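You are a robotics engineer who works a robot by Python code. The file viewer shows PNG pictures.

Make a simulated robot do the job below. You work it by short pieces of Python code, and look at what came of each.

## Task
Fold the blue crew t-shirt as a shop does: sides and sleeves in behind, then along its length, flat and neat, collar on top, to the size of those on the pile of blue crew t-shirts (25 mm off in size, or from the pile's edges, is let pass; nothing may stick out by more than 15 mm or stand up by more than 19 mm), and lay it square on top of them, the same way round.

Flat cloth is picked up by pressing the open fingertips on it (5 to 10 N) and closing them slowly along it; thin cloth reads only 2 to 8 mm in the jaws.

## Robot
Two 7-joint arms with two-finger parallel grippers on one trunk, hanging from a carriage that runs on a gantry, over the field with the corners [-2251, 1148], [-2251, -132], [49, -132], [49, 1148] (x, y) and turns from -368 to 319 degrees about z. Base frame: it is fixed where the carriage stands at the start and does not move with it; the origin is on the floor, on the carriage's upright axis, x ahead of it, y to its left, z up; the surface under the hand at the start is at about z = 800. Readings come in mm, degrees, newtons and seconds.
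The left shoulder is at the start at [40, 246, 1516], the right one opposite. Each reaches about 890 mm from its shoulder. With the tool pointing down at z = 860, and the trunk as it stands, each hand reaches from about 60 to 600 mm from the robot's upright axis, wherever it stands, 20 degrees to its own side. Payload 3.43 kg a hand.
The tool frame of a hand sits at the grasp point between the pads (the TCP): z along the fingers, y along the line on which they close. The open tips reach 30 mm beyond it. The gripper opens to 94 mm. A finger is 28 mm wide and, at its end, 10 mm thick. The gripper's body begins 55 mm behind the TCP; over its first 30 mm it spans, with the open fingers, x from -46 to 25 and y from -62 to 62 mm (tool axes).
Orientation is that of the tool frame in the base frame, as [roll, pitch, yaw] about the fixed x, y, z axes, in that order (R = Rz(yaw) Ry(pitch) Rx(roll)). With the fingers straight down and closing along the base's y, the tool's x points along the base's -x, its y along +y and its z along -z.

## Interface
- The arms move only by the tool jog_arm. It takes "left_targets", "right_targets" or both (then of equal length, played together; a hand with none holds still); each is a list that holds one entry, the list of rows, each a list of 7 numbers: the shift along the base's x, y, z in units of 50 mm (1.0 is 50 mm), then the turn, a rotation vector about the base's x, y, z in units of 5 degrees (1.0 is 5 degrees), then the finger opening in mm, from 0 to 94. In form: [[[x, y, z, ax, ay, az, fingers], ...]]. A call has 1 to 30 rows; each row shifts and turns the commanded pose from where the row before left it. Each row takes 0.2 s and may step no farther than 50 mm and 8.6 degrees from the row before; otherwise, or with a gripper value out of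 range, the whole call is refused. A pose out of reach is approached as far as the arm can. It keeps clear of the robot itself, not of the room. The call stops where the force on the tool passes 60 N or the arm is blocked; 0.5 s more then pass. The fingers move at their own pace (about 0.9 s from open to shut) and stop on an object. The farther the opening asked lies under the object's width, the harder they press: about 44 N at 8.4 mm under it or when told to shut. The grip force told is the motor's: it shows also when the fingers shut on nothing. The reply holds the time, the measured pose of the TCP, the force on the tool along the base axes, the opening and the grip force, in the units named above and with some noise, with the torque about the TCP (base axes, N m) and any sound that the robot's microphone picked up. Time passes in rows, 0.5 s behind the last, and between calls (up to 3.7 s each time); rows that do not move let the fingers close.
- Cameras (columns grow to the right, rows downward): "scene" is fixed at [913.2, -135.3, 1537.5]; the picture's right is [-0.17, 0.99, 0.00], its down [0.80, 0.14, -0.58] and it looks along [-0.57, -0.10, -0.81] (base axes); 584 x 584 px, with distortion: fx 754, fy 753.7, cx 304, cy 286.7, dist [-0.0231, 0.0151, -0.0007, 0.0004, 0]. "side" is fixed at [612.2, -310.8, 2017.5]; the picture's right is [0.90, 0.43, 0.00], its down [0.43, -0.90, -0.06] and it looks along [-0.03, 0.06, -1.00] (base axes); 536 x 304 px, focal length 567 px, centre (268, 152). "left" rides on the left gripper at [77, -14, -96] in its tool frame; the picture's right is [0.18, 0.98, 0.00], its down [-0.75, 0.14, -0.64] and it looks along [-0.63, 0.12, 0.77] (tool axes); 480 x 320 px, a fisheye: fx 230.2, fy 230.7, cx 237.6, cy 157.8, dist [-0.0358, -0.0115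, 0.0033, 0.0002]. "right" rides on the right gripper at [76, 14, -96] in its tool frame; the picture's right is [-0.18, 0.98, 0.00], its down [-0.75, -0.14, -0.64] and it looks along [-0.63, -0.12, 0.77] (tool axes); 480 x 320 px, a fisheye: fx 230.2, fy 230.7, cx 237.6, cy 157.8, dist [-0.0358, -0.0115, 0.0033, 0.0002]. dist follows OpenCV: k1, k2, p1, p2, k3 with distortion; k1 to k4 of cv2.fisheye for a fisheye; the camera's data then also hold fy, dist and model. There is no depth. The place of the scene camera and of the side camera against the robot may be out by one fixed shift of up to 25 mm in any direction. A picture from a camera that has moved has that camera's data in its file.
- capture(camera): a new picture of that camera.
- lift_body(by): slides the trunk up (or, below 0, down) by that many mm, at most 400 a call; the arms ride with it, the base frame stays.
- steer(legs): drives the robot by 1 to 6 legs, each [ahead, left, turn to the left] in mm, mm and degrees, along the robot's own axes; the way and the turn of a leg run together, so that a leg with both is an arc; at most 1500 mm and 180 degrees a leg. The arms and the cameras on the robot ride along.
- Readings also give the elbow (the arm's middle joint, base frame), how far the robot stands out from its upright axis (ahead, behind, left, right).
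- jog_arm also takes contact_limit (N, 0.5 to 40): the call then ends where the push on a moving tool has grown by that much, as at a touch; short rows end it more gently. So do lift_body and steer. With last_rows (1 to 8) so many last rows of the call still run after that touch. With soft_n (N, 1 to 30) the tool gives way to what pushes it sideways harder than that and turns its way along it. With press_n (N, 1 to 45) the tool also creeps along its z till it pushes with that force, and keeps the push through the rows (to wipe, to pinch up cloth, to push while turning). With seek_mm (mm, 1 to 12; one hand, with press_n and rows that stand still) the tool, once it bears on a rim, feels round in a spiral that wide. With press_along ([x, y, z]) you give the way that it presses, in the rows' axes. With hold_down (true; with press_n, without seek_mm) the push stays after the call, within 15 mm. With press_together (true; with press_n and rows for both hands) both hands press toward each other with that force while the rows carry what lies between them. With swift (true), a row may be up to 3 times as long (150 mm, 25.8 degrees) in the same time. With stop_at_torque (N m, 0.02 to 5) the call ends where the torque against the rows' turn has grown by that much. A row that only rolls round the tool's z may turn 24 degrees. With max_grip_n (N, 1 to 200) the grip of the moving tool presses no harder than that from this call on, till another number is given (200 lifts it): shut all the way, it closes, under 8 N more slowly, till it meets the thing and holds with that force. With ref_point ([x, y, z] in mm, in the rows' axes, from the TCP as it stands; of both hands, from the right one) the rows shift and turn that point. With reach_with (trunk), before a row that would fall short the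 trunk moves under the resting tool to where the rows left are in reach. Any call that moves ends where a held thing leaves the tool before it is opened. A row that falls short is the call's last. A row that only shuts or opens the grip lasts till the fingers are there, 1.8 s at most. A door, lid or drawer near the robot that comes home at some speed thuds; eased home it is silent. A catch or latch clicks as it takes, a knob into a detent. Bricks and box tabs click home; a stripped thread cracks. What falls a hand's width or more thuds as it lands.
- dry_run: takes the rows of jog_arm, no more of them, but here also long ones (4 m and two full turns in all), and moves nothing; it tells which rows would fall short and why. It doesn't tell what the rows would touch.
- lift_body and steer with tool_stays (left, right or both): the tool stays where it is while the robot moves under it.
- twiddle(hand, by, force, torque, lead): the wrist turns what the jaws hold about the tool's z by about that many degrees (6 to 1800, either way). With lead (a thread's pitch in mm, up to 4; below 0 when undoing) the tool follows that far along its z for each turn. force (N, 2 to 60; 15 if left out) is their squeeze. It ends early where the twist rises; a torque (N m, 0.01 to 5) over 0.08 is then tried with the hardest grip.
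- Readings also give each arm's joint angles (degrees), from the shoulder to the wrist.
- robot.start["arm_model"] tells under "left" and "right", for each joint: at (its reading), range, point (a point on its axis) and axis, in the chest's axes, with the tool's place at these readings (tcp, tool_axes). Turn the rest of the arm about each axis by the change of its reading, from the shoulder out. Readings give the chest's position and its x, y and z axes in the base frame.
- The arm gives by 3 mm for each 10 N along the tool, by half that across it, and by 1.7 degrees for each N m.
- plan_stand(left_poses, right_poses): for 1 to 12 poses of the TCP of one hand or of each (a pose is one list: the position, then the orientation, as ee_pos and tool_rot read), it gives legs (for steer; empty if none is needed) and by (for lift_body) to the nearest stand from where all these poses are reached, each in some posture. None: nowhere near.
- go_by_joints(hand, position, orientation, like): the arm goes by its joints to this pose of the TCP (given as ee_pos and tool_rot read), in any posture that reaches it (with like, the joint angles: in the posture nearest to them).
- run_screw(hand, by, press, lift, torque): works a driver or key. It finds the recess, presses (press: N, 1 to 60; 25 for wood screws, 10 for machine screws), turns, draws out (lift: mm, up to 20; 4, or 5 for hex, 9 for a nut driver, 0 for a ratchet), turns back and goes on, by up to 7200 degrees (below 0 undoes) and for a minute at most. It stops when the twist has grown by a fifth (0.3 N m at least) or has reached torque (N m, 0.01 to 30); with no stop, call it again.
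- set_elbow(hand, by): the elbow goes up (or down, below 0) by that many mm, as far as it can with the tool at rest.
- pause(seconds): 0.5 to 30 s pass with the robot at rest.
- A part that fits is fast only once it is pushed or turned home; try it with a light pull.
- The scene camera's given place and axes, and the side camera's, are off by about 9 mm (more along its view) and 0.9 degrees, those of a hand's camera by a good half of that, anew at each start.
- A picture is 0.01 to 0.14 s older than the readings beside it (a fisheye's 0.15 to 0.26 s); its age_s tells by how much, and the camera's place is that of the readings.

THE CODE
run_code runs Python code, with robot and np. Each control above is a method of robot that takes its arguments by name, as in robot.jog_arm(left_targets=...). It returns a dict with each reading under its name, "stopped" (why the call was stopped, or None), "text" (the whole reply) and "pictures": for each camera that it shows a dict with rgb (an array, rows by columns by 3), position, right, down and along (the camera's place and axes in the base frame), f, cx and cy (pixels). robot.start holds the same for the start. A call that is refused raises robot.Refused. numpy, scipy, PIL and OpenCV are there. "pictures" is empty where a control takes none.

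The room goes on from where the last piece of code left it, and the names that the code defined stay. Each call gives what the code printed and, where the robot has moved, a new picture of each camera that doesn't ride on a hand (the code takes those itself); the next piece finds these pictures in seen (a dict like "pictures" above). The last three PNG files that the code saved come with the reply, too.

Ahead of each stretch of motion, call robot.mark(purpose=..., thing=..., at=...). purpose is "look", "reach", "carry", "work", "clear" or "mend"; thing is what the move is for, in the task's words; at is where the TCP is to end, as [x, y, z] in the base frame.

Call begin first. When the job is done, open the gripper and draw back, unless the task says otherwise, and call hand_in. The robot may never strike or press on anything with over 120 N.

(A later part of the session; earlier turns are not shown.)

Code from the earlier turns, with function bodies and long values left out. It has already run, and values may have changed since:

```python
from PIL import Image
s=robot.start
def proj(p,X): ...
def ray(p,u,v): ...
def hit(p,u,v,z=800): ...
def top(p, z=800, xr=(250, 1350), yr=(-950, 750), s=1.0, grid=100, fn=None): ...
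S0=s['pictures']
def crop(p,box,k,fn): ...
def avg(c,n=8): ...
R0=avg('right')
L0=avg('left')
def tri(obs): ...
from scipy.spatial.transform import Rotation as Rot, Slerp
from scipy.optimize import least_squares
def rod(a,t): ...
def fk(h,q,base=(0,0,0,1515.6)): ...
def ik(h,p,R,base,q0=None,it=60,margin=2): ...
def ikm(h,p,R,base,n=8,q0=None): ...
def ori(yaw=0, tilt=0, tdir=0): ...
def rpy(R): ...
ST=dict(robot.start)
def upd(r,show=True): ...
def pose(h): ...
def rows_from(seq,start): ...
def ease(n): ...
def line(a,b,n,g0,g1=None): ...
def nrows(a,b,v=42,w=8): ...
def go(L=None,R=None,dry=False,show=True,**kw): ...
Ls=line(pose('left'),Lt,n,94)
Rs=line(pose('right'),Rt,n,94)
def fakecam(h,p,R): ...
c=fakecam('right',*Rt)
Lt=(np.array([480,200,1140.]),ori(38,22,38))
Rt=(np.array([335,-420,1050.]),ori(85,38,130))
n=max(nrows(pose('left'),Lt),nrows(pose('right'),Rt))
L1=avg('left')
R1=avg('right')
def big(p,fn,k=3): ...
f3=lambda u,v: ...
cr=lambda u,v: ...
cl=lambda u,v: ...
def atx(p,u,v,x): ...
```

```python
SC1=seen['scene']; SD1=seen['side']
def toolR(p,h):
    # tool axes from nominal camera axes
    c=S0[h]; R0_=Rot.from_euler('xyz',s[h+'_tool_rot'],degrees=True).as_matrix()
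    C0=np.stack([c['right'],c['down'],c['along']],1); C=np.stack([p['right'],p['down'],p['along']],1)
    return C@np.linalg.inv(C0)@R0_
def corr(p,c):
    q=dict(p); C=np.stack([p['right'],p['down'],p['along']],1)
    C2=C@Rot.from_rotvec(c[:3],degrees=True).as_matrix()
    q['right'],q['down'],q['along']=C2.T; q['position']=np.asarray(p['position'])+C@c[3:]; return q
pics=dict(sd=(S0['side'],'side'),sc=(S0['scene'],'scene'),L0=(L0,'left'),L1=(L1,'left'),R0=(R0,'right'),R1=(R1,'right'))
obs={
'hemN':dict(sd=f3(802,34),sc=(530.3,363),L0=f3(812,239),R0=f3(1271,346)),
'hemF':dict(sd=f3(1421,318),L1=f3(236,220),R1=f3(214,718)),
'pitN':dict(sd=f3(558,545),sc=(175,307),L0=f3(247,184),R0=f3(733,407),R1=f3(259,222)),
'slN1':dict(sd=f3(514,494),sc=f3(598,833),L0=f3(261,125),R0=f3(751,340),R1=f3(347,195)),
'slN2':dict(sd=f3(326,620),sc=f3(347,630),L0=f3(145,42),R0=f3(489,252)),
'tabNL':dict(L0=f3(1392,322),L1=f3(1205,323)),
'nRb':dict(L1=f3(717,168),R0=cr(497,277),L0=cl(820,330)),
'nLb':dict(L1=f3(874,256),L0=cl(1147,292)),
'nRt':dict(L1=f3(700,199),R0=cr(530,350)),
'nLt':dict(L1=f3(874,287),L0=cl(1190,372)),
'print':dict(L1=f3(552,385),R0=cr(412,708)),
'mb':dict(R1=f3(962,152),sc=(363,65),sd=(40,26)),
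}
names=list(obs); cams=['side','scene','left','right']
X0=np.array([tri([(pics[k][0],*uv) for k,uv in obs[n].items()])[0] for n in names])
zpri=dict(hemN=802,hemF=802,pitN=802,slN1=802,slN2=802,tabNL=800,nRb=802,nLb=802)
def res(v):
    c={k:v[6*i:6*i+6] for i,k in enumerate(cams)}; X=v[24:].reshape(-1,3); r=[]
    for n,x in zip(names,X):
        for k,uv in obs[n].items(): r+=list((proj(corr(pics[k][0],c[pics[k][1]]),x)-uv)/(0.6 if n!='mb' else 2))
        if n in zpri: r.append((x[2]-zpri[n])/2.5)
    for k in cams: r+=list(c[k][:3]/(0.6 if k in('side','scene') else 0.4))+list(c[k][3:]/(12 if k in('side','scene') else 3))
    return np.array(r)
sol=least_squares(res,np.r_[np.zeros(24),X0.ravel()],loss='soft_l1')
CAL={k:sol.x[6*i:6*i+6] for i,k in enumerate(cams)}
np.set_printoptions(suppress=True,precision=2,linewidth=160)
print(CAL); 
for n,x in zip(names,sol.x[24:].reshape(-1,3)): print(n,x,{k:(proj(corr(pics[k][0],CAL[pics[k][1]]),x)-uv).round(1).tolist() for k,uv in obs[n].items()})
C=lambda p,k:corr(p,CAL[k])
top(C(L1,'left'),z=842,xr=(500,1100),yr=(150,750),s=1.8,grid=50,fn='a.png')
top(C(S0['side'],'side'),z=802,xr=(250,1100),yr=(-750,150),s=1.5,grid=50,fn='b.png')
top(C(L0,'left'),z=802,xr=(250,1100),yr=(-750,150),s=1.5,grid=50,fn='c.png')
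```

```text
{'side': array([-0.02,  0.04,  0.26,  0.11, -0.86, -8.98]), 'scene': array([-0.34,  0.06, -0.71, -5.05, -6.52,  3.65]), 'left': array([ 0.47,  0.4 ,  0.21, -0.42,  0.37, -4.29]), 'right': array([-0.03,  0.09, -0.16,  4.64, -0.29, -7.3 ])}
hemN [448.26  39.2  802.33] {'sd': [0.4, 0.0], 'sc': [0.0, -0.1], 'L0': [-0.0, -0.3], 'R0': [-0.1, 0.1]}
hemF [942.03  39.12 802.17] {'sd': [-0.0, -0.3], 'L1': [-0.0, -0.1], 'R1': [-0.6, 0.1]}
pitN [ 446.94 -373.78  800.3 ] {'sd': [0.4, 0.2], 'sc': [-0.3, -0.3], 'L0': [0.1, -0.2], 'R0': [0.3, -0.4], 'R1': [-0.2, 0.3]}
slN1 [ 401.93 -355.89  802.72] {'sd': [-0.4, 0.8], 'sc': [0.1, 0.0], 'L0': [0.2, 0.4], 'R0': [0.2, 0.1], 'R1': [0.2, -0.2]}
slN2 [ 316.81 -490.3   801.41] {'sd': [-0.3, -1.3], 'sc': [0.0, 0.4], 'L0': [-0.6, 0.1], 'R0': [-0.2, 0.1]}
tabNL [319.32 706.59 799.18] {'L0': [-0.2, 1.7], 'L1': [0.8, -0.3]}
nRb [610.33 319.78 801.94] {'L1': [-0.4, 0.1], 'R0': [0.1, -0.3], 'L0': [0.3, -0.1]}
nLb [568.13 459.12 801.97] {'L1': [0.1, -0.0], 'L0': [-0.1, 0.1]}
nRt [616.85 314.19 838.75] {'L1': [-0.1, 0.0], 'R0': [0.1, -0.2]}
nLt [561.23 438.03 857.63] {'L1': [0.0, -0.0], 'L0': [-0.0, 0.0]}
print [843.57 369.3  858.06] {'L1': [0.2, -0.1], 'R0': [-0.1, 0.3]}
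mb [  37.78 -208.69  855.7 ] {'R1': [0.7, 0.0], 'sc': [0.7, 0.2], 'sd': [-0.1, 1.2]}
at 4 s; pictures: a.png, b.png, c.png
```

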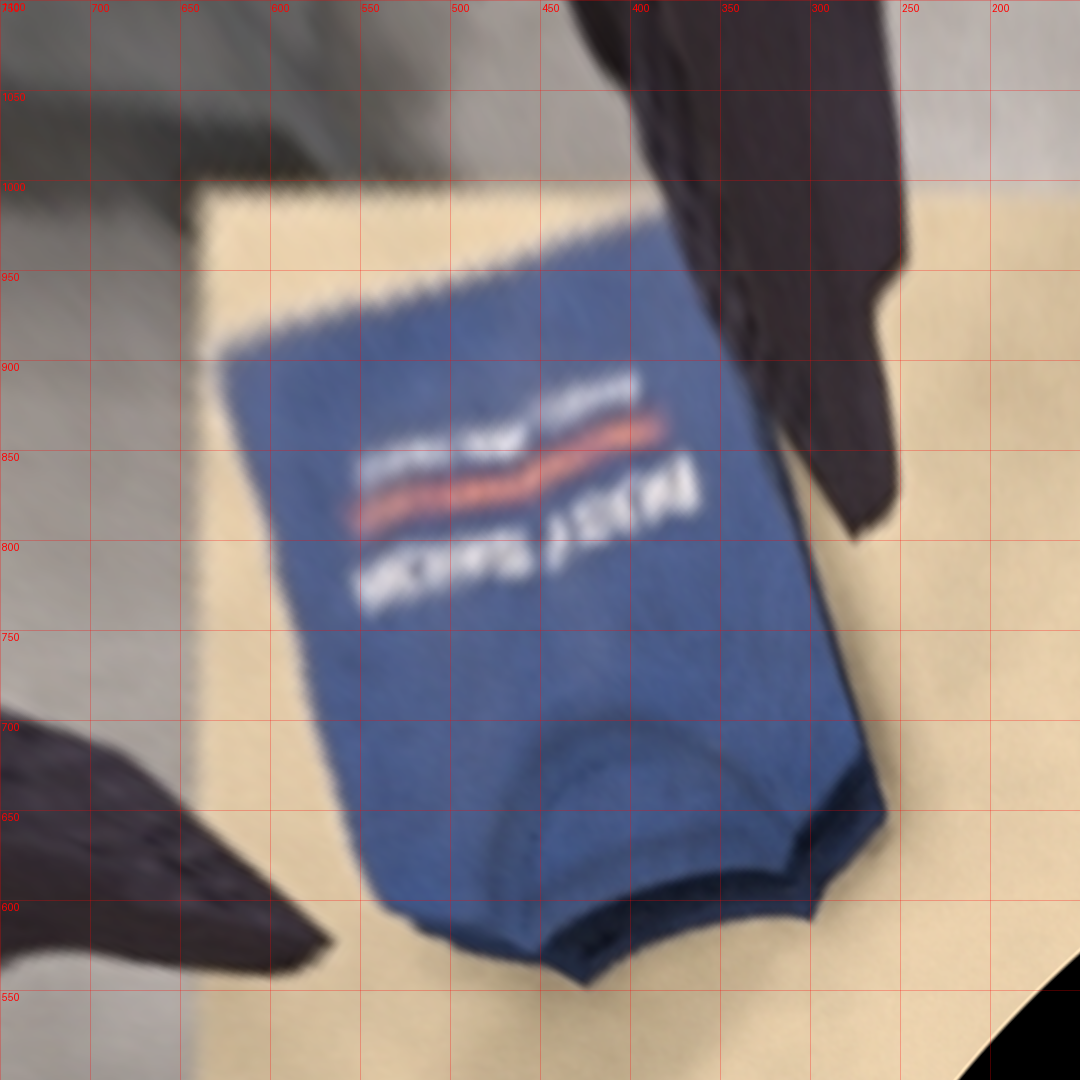

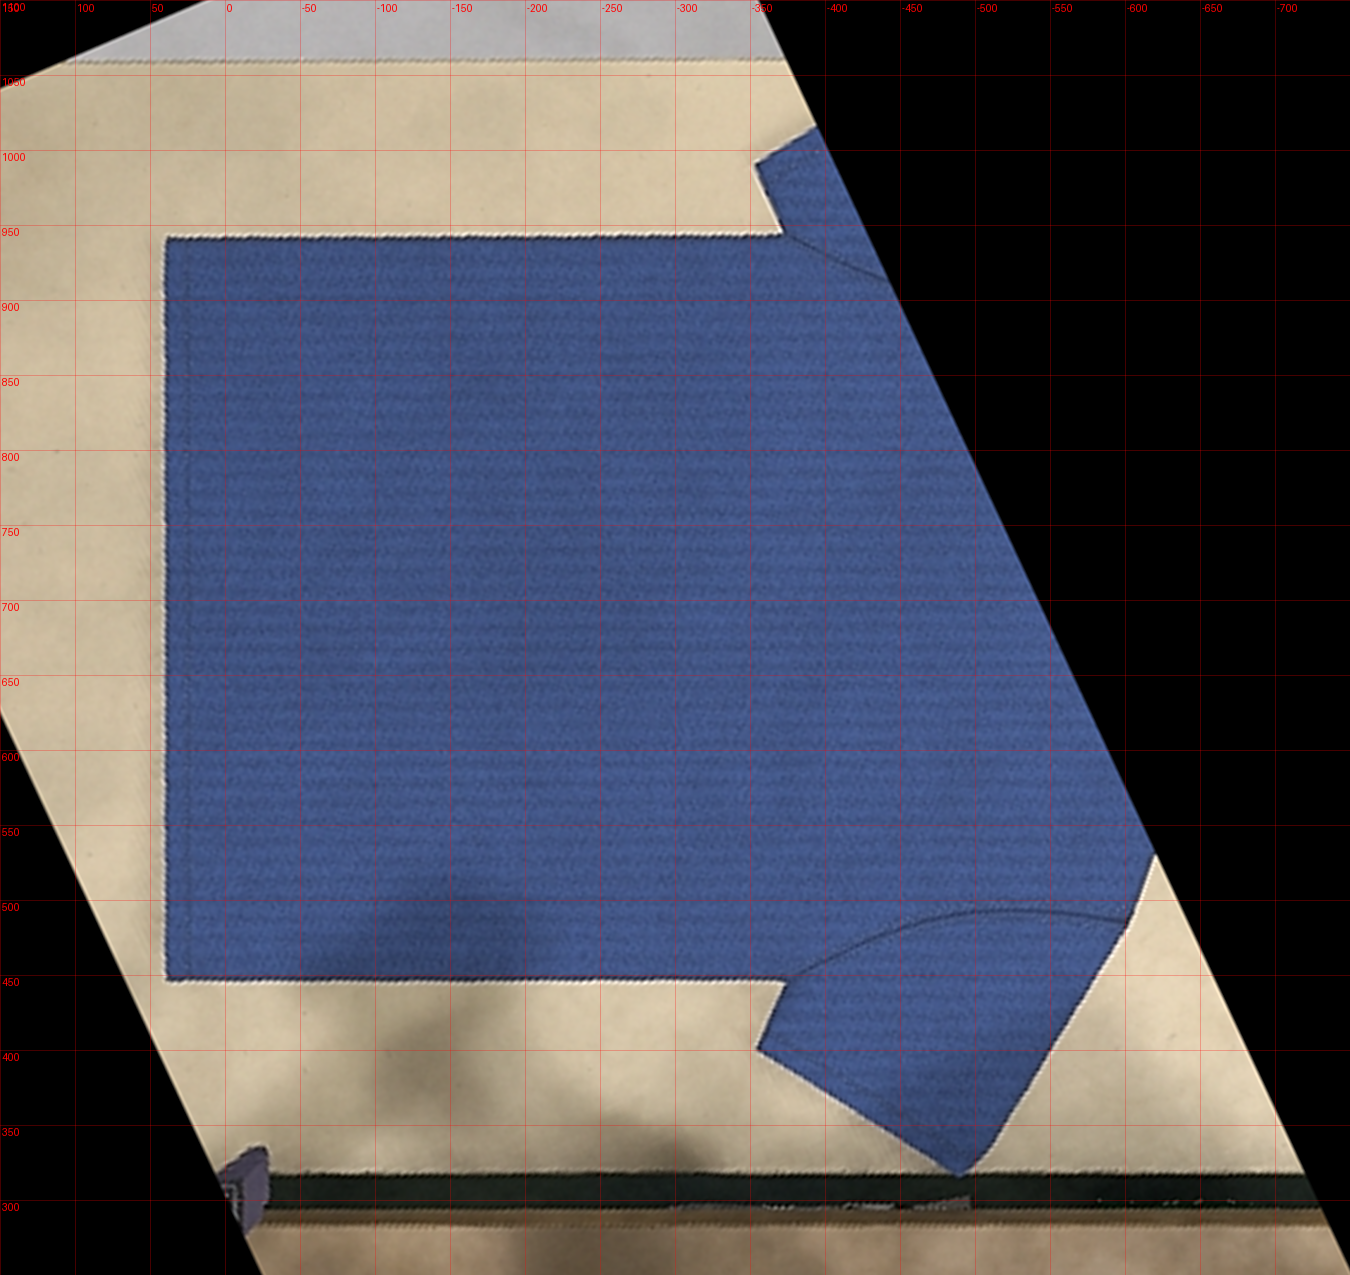

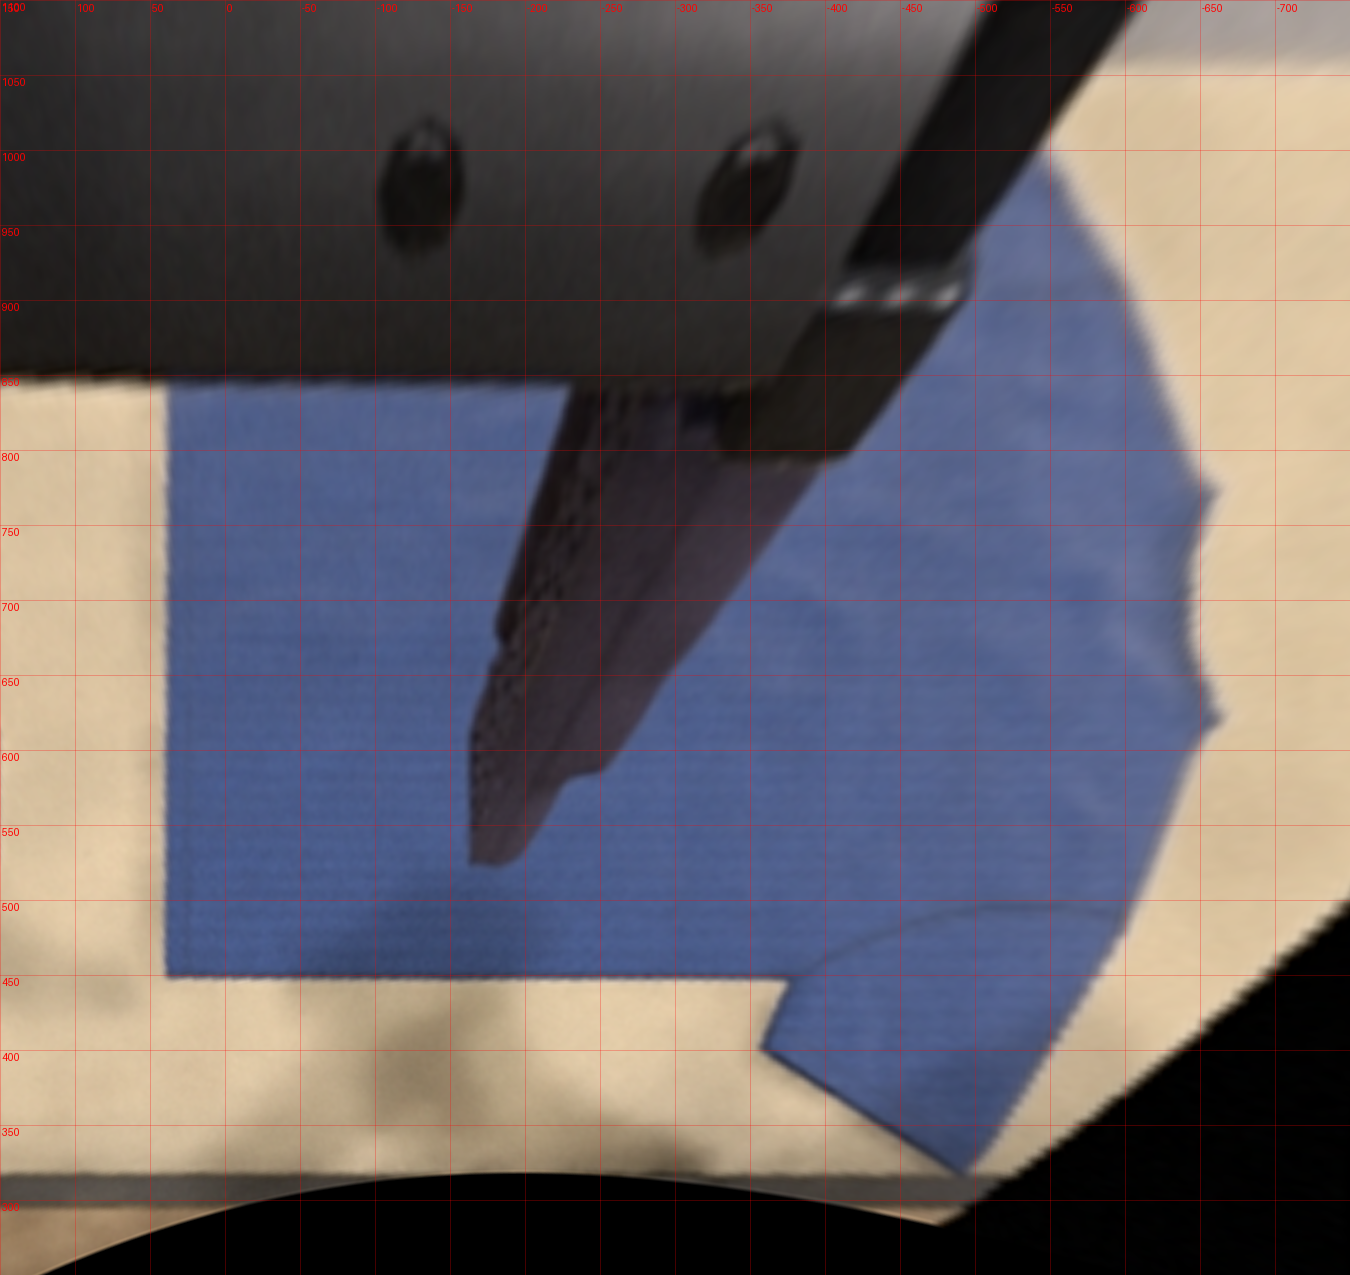

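```python
for base in [(47,-130,8,1300),(47,-130,12,1300)]:
    print(base)
    for h,p,R in [('left',(455,14,830),ori()),('left',(650,0,845),ori()),('left',(680,0,835),ori(0,10)),('right',(337,-486,830),ori()),('right',(750,-486,850),ori()),('right',(790,-486,835),ori(0,12)),
                  ('left',(700,14,830),ori(0,20)),('right',(830,-486,830),ori(0,22))]:
        o=ikm(h,p,R,base,n=6); print(h,p,o[0][0].round(),round(o[0][1],1),o[0][2].round(),sum(x[1]<1 for x in o))
```

```text
(47, -130, 8, 1300)
left (455, 14, 830) [ 68.  22. -97.  91. -75. -21. 149.] 0.3 [ 335.  261. 1174.] 4
left (650, 0, 845) [ 68. -12. -44.   4. -62. -48.  76.] 0.4 [ 374.   72. 1199.] 4
left (680, 0, 835) [ 68. -10. -70.  13. -60. -27.  91.] 0.4 [ 370.   78. 1184.] 4
right (337, -486, 830) [  71.   84. -117.  125.  -51.  -26.  130.] 0.0 [ 223. -691. 1266.] 3
right (750, -486, 850) [ 63.  21.  -3.   7. -34. -68.  23.] 0.3 [ 432. -446. 1186.] 2
right (790, -486, 835) [ 61.  19.   0.   9. -20. -57.  10.] 0.2 [ 428. -438. 1170.] 3
left (700, 14, 830) [ 62.   2. -70.  36. -52. -34.  94.] 0.0 [ 356.  145. 1148.] 4
right (830, -486, 830) [ 51.  14.  16.  25.  -1. -55. -13.] 9.8 [ 430. -427. 1171.] 0
(47, -130, 12, 1300)
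left (455, 14, 830) [ 68.  17. -96.  87. -75. -20. 146.] 0.2 [ 320.  253. 1171.] 4
left (650, 0, 845) [ 65. -16. -29.   5. -47. -62.  57.] 0.4 [ 355.   79. 1191.] 4
left (680, 0, 835) [ 65. -16. -42.   6. -44. -48.  62.] 0.2 [ 352.   73. 1186.] 4
right (337, -486, 830) [  68.   89. -117.  126.  -47.  -27.  128.] 0.0 [ 231. -688. 1275.] 5
right (750, -486, 850) [  75.   23. -141.   15.  -51.   46.  119.] 0.5 [ 458. -409. 1196.] 3
right (790, -486, 835) [ 62.  26. -17.   6. -42. -46.  35.] 0.3 [ 447. -441. 1184.] 4
left (700, 14, 830) [ 64.  -7. -70.  23. -49. -31.  86.] 0.4 [ 346.  111. 1162.] 4
right (830, -486, 830) [ 59.  23.  -1.   9. -21. -45.  13.] 0.3 [ 441. -435. 1164.] 5
at 4 s; pictures: none, as the robot has not moved
```

```python
def leg_to(x,y,th):
    bx,by,bt=ST['robot x, y, heading']; d=np.array([x-bx,y-by]); dt=th-bt; a=np.radians(bt+dt/2); k=np.sinc(np.radians(dt/2)/np.pi)
    return [float((d[0]*np.cos(a)+d[1]*np.sin(a))/k),float((-d[0]*np.sin(a)+d[1]*np.cos(a))/k),float(dt)]
robot.mark(purpose='reach',thing='near hem corner and near sleeve of the blue t-shirt',at=[455,14,830])
r=upd(robot.steer(legs=[leg_to(47,-130,12)])); print(r['text'][:200])
Lt=(np.array([456,14,1110.]),ori()); Rt=(np.array([345,-486,1110.]),ori())
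n=max(nrows(pose('left'),Lt),nrows(pose('right'),Rt)); print(n)
Ls=line(pose('left'),Lt,n,94,38); Rs=line(pose('right'),Rt,n,38)
r=go(Ls,Rs,dry=True)
if 'every row' in r['text']: go(Ls,Rs)
```

```text
t 5.3 stopped None base [44.7, -125.3, 12.2] chest [46.8, -127.7, 1516.0]
  left [473.4, 168.0, 1140.2] [179.9, 22.0, -129.9] F [-1.1, -1.3, -0.1] w 94.0 0.1 elb [112.0, 249.0, 1211.0] q [14.1, 21.6, -34.3, 112.1, 18.6, -105.4, 53.5]
  right [463.1, -467.9, 1050.3] [151.2, 25.9, -89.4] F [1.6, 0.8, -0.9] w 38.9 0.2 elb [345.0, -607.0, 1407.0] q [52.3, 62.0, -79.7, 71.5, -84.3, 22.8, 7.6]
time: 5.3
left_ee_pos: [473.4, 168.0, 1140.2]
left_tool_rot: [179.9, 22.0, -129.9]
left_contact_force: [-1.1, -1.3, -0.1]
left_wrist_torque: [0.49, 0.0, 0.04]
left_grip_width: 94.0
left_grip_force: 0.
15
left hand would fall short: row 14 (row 14: the arm would meet the robot's body; short by 8.0 mm and 3.0 degrees; another posture of the arm reaches the last pose; with reach_with the robot looks for a place from which the rows are in reach)
at 5 s; pictures: scene, side
```

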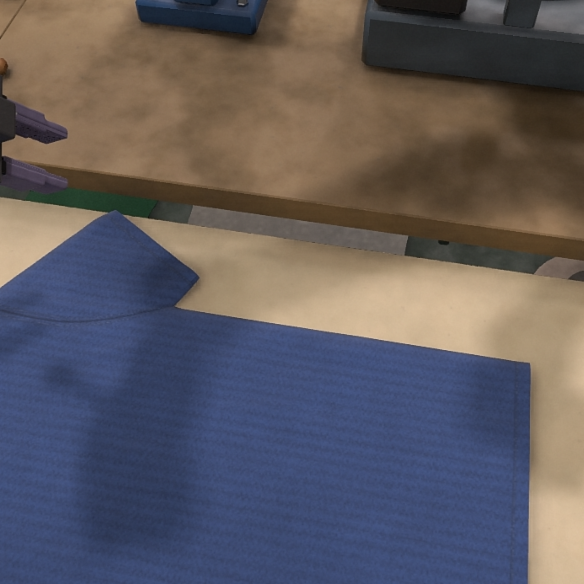

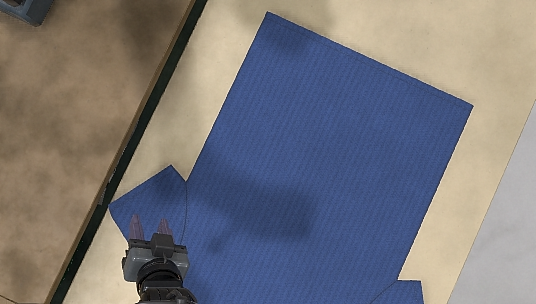

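```python
r=upd(robot.set_elbow(hand='left',by=170))
n=max(nrows(pose('left'),Lt),nrows(pose('right'),Rt)); print(n)
Ls=line(pose('left'),Lt,n,94,38); Rs=line(pose('right'),Rt,n,38)
r=go(Ls,Rs,dry=True)
if 'every row' in r['text']: go(Ls,Rs)
```

```text
t 7.0 stopped None base [44.9, -125.7, 12.3] chest [47.0, -127.9, 1515.8]
  left [473.5, 168.1, 1140.2] [179.9, 22.0, -129.9] F [-1.0, -1.4, 0.1] w 94.0 0.0 elb [188.0, 312.0, 1280.0] q [36.8, 31.9, -69.3, 106.5, 75.3, -114.4, 25.9]
  right [463.4, -467.9, 1050.4] [151.2, 25.9, -89.4] F [1.4, 1.7, -1.0] w 38.9 0.0 elb [345.0, -607.0, 1407.0] q [52.3, 62.1, -79.7, 71.5, -84.3, 22.8, 7.7]
15
left hand would fall short: row 14 (row 14: the arm would meet the robot's body; short by 8.0 mm and 3.0 degrees; another posture of the arm reaches the last pose; with reach_with the robot looks for a place from which the rows are in reach)
at 7 s; pictures: scene, side
```

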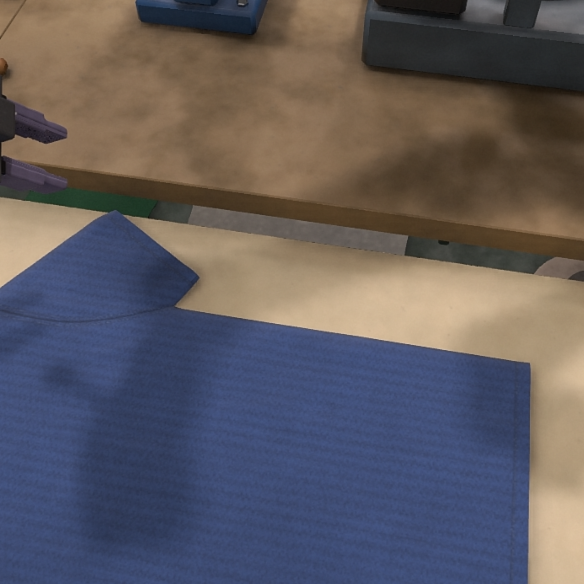

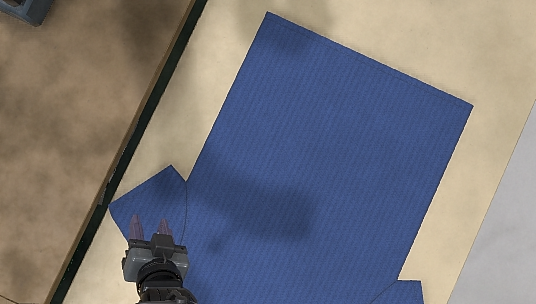

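```python
for z,x,yaw in [(1085,456,0),(1070,456,0),(1045,456,0),(1110,456,20),(1110,480,0)]:
    Lt=(np.array([x,14,z*1.]),ori(yaw)); print(z,x,yaw,end=' ')
    go(line(pose('left'),Lt,15,94,38),None,dry=True)
def arc(p0,r,n,k=0.8,endz=20,sgn=1,loss=8):
    out=[]
    for t in ease(n):
        a=np.pi*t
        out.append(np.array(p0)+[sgn*(r-loss/2)*(1-np.cos(a)),0,k*r*np.sin(a)+endz*t])
    return out
dz=215
La=[(np.array([456,14,1085.]),ori(),38)]+[(p,ori(),0) for p in arc((455,0,830+dz),92,18)]
Ra=[(np.array([345,-486,1085.]),ori(),38)]+[(p,ori(),0) for p in arc((337,-486,830+dz),210,18)]
go(La,Ra,dry=True);
```

```text
1085 456 0 every row is in reach
1070 456 0 every row is in reach
1045 456 0 every row is in reach
1110 456 20 every row is in reach
1110 480 0 left hand would fall short: row 14 (row 14: the arm would meet the robot's body; short by 9.0 mm and 3.0 degrees; another posture of the arm reaches the last pose; with reach_with the robot looks for a place from which the rows are in reach)
left hand would fall short: row 6, 7, 8, 9, 10, 11, 12, 13, 14, 15, 16 (row 6: the arm would meet the robot's body; short by 3.0 mm and 0.0 degrees; another posture of the arm reaches the last pose; with reach_with the robot looks for a place from which the rows are in reach)
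at 7 s; pictures: scene, side
```

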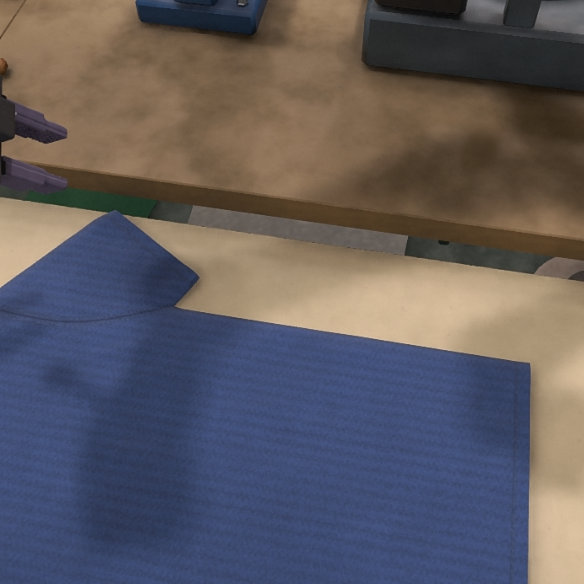

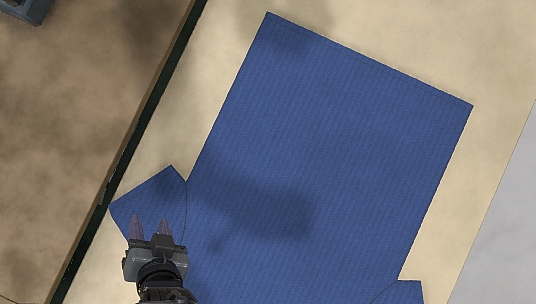

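```python
base=(47,-128,12.3,1516)
o=ikm('left',(456,14,1085),ori(),base,n=12)
for x in o[:6]: print(x[0].round(),round(x[1],1),x[2].round())
q,e,el=ik('left',np.array([456,14,1085.]),ori(),base,[62,12,-85,87,-72,-40,135]); print(q,e,el)
r=upd(robot.go_by_joints(hand='left',position=[456,14,1085],orientation=[180,0,180],like=[float(a) for a in q]))
Rt=(np.array([345,-486,1085.]),ori()); n=nrows(pose('right'),Rt)
go(line(pose('left'),(np.array([456,14,1085.]),ori()),n,94,38),line(pose('right'),Rt,n,38))
La=[(p,ori(),0) for p in arc((455,0,830+dz),92,18)]
Ra=[(p,ori(),0) for p in arc((337,-486,830+dz),210,18)]
go(La,Ra,dry=True);
```

```text
[  94.    9. -127.   96.  -54.    0.  163.] 0.0 [ 358.  223. 1520.]
[  75.   17. -100.   92.  -76.  -15.  152.] 0.0 [ 331.  259. 1426.]
[  75.   17. -100.   92.  -76.  -15.  151.] 0.0 [ 331.  259. 1425.]
[  19.    6.  -47.   97.   49. -113.  -14.] 0.1 [ 157.  159. 1201.]
[  19.    6.  -47.   97.   49. -113.  -14.] 0.1 [ 157.  159. 1201.]
[   9.   -3.  -28.  100.    5. -109.   11.] 0.5 [ 117.  107. 1186.]
[ 69.69  17.85 -92.37  90.4  -81.29 -19.35 149.17] 0.11994158656099314 [ 321.68  259.68 1399.57]
t 11.1 stopped None base [44.9, -125.7, 12.3] chest [47.0, -128.1, 1516.6]
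  left [456.3, 13.2, 1085.1] [179.9, -0.1, -180.0] F [-0.8, -1.4, -0.4] w 94.0 0.0 elb [326.0, 259.0, 1408.0] q [71.4, 17.6, -94.9, 90.7, -79.6, -17.7, 150.0]
  right [463.4, -468.1, 1050.3] [151.2, 25.9, -89.4] F [0.4, 1.4, -1.2] w 38.9 0.1 elb [345.0, -607.0, 1407.0] q [52.3, 62.0, -79.7, 71.4, -84.2, 22.7, 7.6]
t 14.8 stopped None base [44.9, -125.7, 12.3] chest [46.9, -128.0, 1516.5]
  left [456.1, 14.7, 1084.9] [180.0, 0.0, 179.9] F [-1.6, -1.9, -0.8] w 37.1 0.1 elb [334.0, 258.0, 1433.0] q [76.5, 17.2, -102.1, 92.0, -74.4, -13.4, 152.1]
  right [345.4, -485.4, 1084.8] [179.9, 0.2, -179.8] F [0.1, -1.6, -0.9] w 38.9 0.1 elb [220.0, -690.0, 1512.0] q [37.2, 93.4, -79.4, 130.6, -53.7, -23.6, 131.6]
every row is in reach
at 15 s; pictures: scene, side
```

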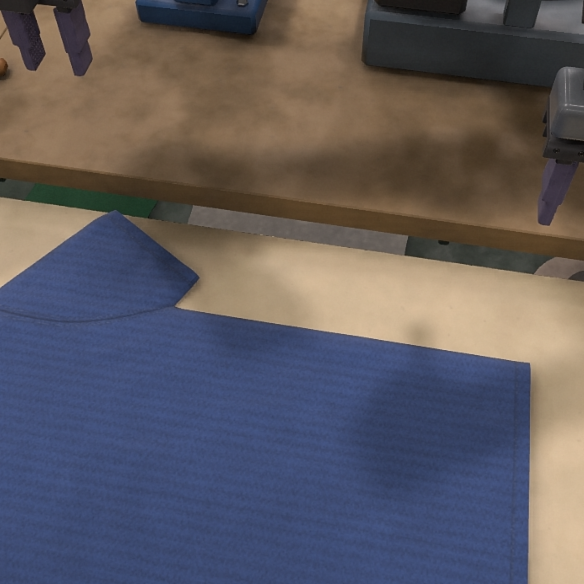

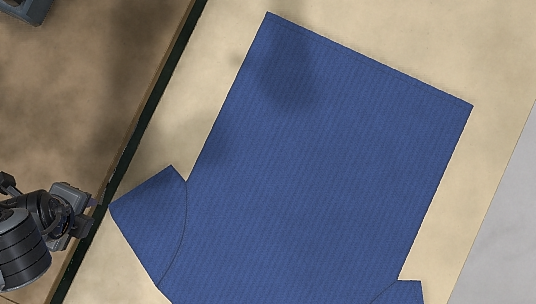

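```python
L2=avg('left',4); R2=avg('right',4)
r=upd(robot.lift_body(by=-215))
L3=avg('left',4); R3=avg('right',4)
def pair(a,b,fn,k=2):
    I=Image.new('RGB',(480*k*2,320*k)); I.paste(Image.fromarray(a['rgb']).resize((480*k,320*k),Image.LANCZOS),(0,0)); I.paste(Image.fromarray(b['rgb']).resize((480*k,320*k),Image.LANCZOS),(480*k,0)); I.save(fn)
pair(L2,R2,'a.png'); pair(L3,R3,'b.png')
```

```text
t 17.8 stopped None base [44.9, -125.7, 12.3] chest [47.0, -128.0, 1300.6]
  left [456.9, 15.2, 870.7] [180.0, 0.0, 179.9] F [-0.8, -1.0, 0.2] w 37.1 0.1 elb [334.0, 259.0, 1218.0] q [76.8, 17.2, -102.2, 92.2, -74.3, -13.1, 152.2]
  right [345.1, -485.5, 871.2] [179.9, 0.2, -179.8] F [-0.7, -0.4, -0.7] w 38.9 0.0 elb [219.0, -691.0, 1297.0] q [39.0, 93.7, -80.8, 130.9, -54.1, -23.5, 131.8]
at 18 s; pictures: scene, side, a.png, b.png
```

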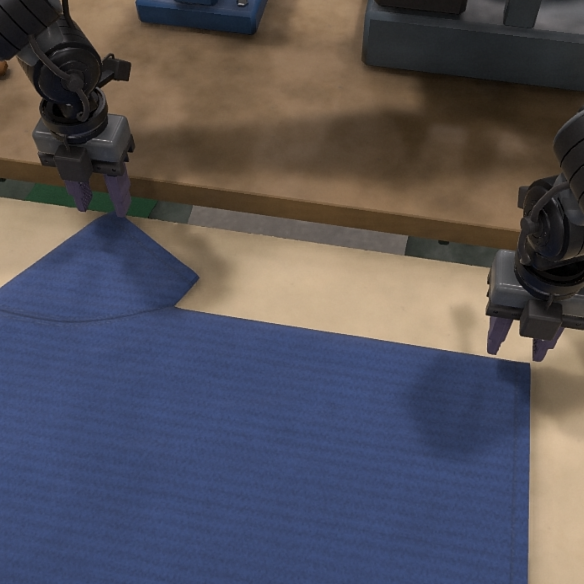

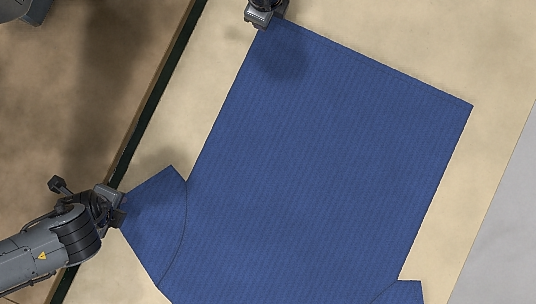

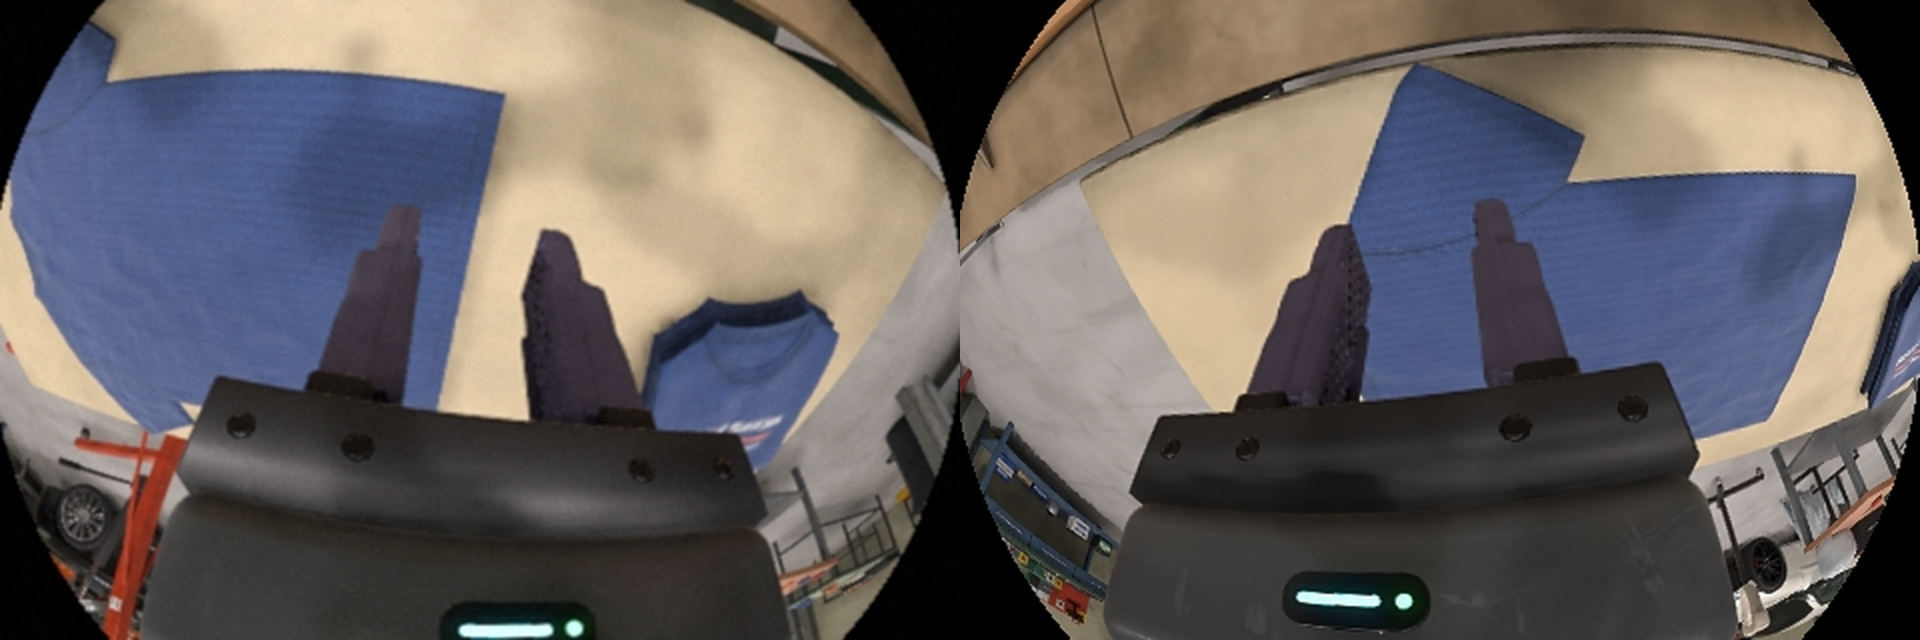

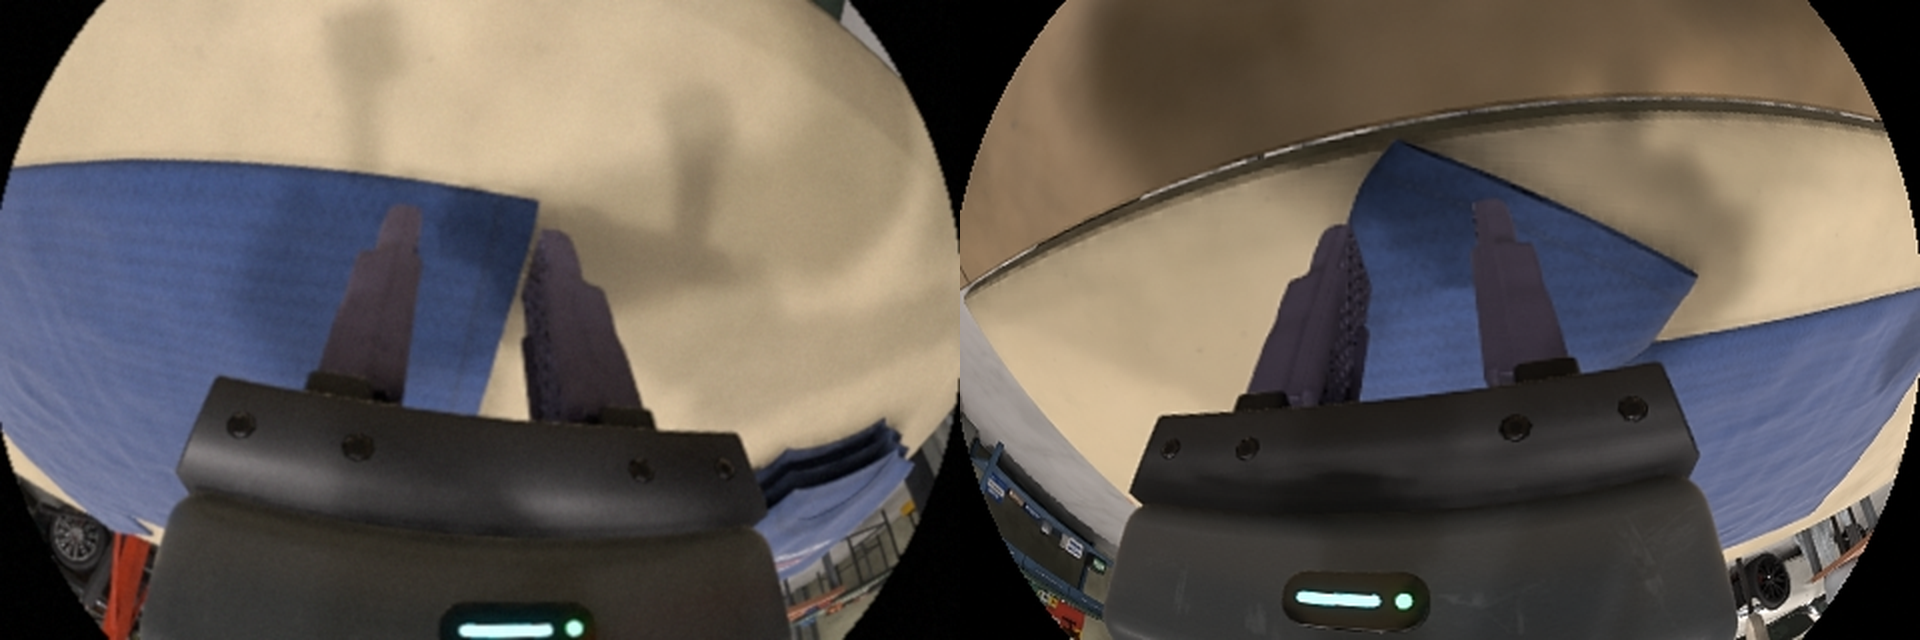

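```python
f2=lambda u,v:((u+.5)/2-.5,(v+.5)/2-.5); f2r=lambda u,v:f2(u-960,v)
print('hem',tri([(L2,*f2(504,94)),(L3,*f2(538,201))]),tri([(C(L2,'left'),*f2(504,94)),(C(L3,'left'),*f2(538,201))]),hit(C(L3,'left'),*f2(538,201),802))
print('tip',tri([(C(R2,'right'),*f2r(1418,63)),(C(R3,'right'),*f2r(1399,141))]),tri([(C(R2,'right'),*f2r(1585,135)),(C(R3,'right'),*f2r(1698,275))]))
Lt=(np.array([456,12,843.]),ori()); Rt=(np.array([339,-484,843.]),ori())
go(line(pose('left'),Lt,3,38),line(pose('right'),Rt,3,38))
hold=lambda g,n:[[[0,0,0,0,0,0,float(g)]]*n]
r=upd(robot.jog_arm(left_targets=hold(38,8),right_targets=hold(38,8),press_n=7)); print(r['text'][-400:])
L4=avg('left',4); R4=avg('right',4); pair(L4,R4,'a.png')
```

```text
hem (array([454.13,  39.36, 799.65]), [array([ 0.7, -0.2]), array([-1.4,  0.4])]) (array([447.82,  39.61, 806.81]), [array([0.1, 0. ]), array([-0.1,  0. ])]) [449.85  40.85 802.  ]
tip (array([ 317.16, -489.51,  800.83]), [array([ 0., -0.]), array([0., 0.])]) (array([ 399.01, -356.51,  806.52]), [array([ 0., -0.]), array([-0.,  0.])])
t 18.7 stopped None base [44.9, -125.7, 12.3] chest [46.9, -128.0, 1300.7]
  left [455.5, 12.0, 842.3] [179.9, -0.1, 179.9] F [-0.7, -0.5, 1.2] w 37.1 0.0 elb [333.0, 251.0, 1202.0] q [74.1, 16.0, -103.6, 88.8, -71.7, -14.8, 150.0]
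  right [339.7, -484.3, 841.8] [179.9, -0.2, 179.7] F [-1.6, -0.3, -1.8] w 38.9 0.1 elb [228.0, -688.0, 1281.0] q [36.3, 90.5, -83.0, 127.4, -49.9, -25.6, 129.8]
t 20.7 stopped None base [44.9, -125.7, 12.3] chest [47.1, -128.2, 1300.8]
  left [456.1, 10.9, 832.7] [179.9, 0.0, 179.9] F [-1.2, -1.0, 5.3] w 37.1 0.1 elb [332.0, 248.0, 1197.0] q [73.2, 15.5, -104.0, 87.4, -70.7, -15.4, 149.0]
  right [339.5, -484.1, 832.2] [179.8, -0.2, 179.8] F [-1.4, 0.1, 7.8] w 37.8 0.0 elb [231.0, -686.0, 1275.0] q [35.4, 89.5, -83.6, 126.1, -48.2, -26.0, 128.6]
-686.0, 1275.0]
left joints allow a turn about the tool's z of: [340.0, -30.0]
right joints allow a turn about the tool's z of: [40.0, -300.0]
trunk travel left (down, up): [-454.0, 327.0]
robot x, y, heading: [44.9, -125.7, 12.3]
stands out: [510.0, 90.0, 380.0, 660.0]
chest position: [47.1, -128.2, 1300.8]
chest axes: [[0.9776, 0.2106, 0.0002], [-0.2106, 0.9776, -0.0003], [-0.0002, 0.0003, 1.0]]
at 21 s; pictures: scene, side, a.png
```

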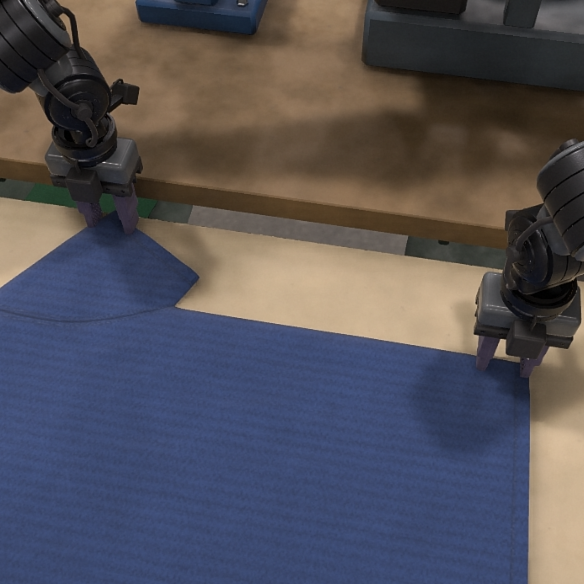

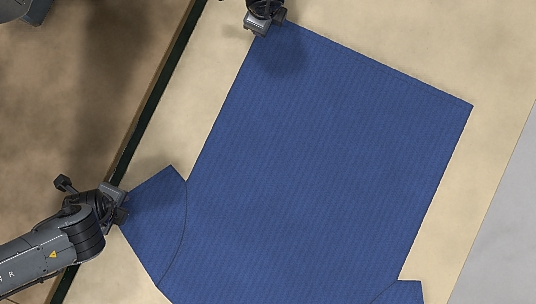

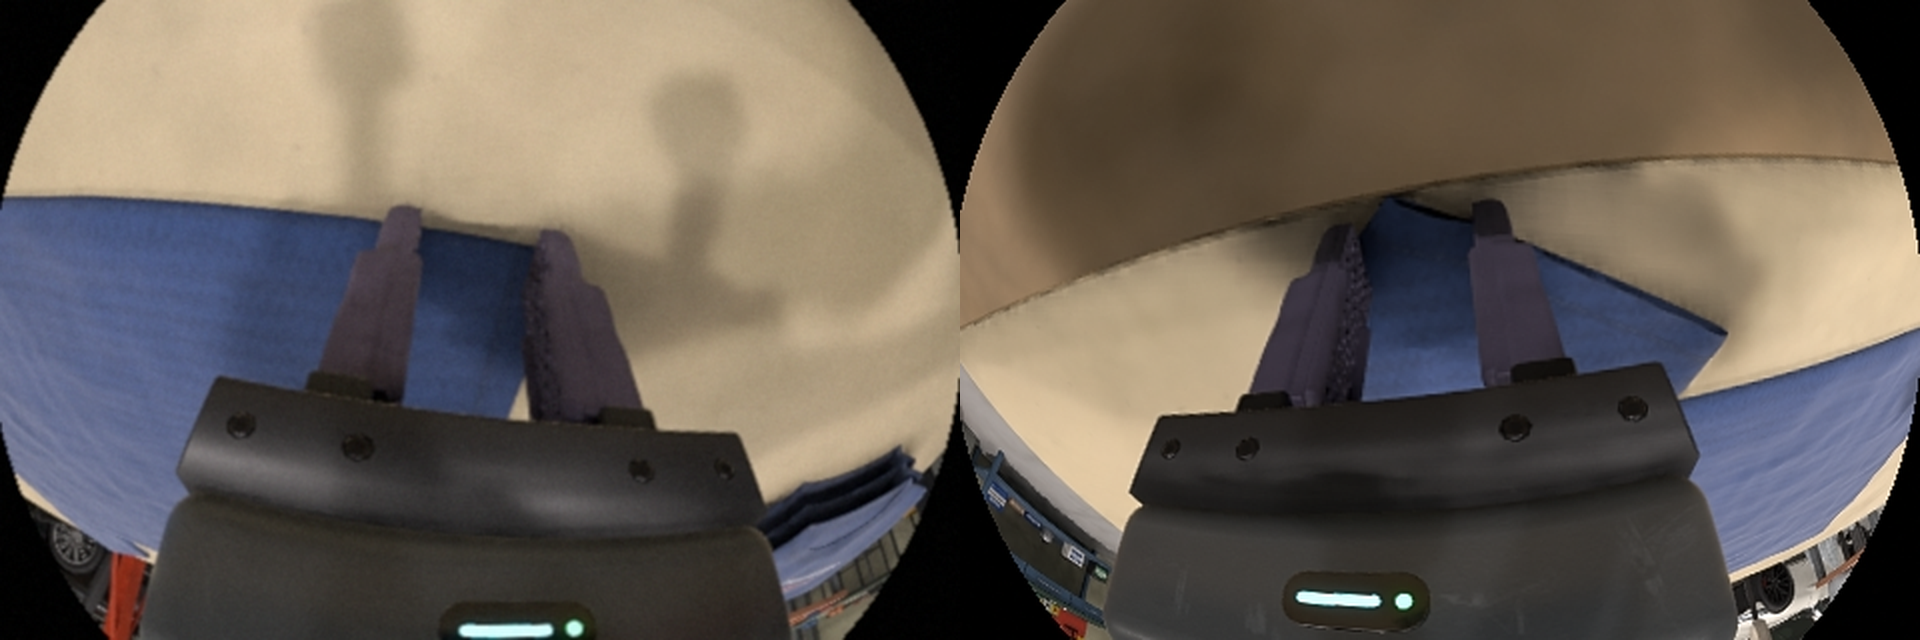

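```python
gs=[33,29,25,21,17,13,9,5,0,0,0]
Lr=[[0,-(1.6 if i<8 else 0)/50,0,0,0,0,float(g)] for i,g in enumerate(gs)]
Rr=[[0,(0.5 if i<8 else 0)/50,0,0,0,0,float(g)] for i,g in enumerate(gs)]
r=upd(robot.jog_arm(left_targets=[Lr],right_targets=[Rr],press_n=7))
L5=avg('left',4); R5=avg('right',4); pair(L5,R5,'a.png')
```

```text
t 28.3 stopped None base [44.9, -125.7, 12.3] chest [47.4, -128.1, 1300.7]
  left [457.3, -0.5, 832.6] [-179.8, 0.5, -179.7] F [-0.8, -1.8, 5.1] w 5.0 10.2 elb [334.0, 241.0, 1194.0] q [72.6, 14.2, -103.4, 86.9, -70.9, -16.2, 150.1]
  right [340.7, -480.0, 832.3] [179.9, -0.2, 180.0] F [-1.0, -1.1, 7.5] w 4.3 7.8 elb [234.0, -685.0, 1272.0] q [35.5, 88.8, -83.2, 126.2, -49.1, -26.5, 129.3]
at 28 s; pictures: scene, side, a.png
```

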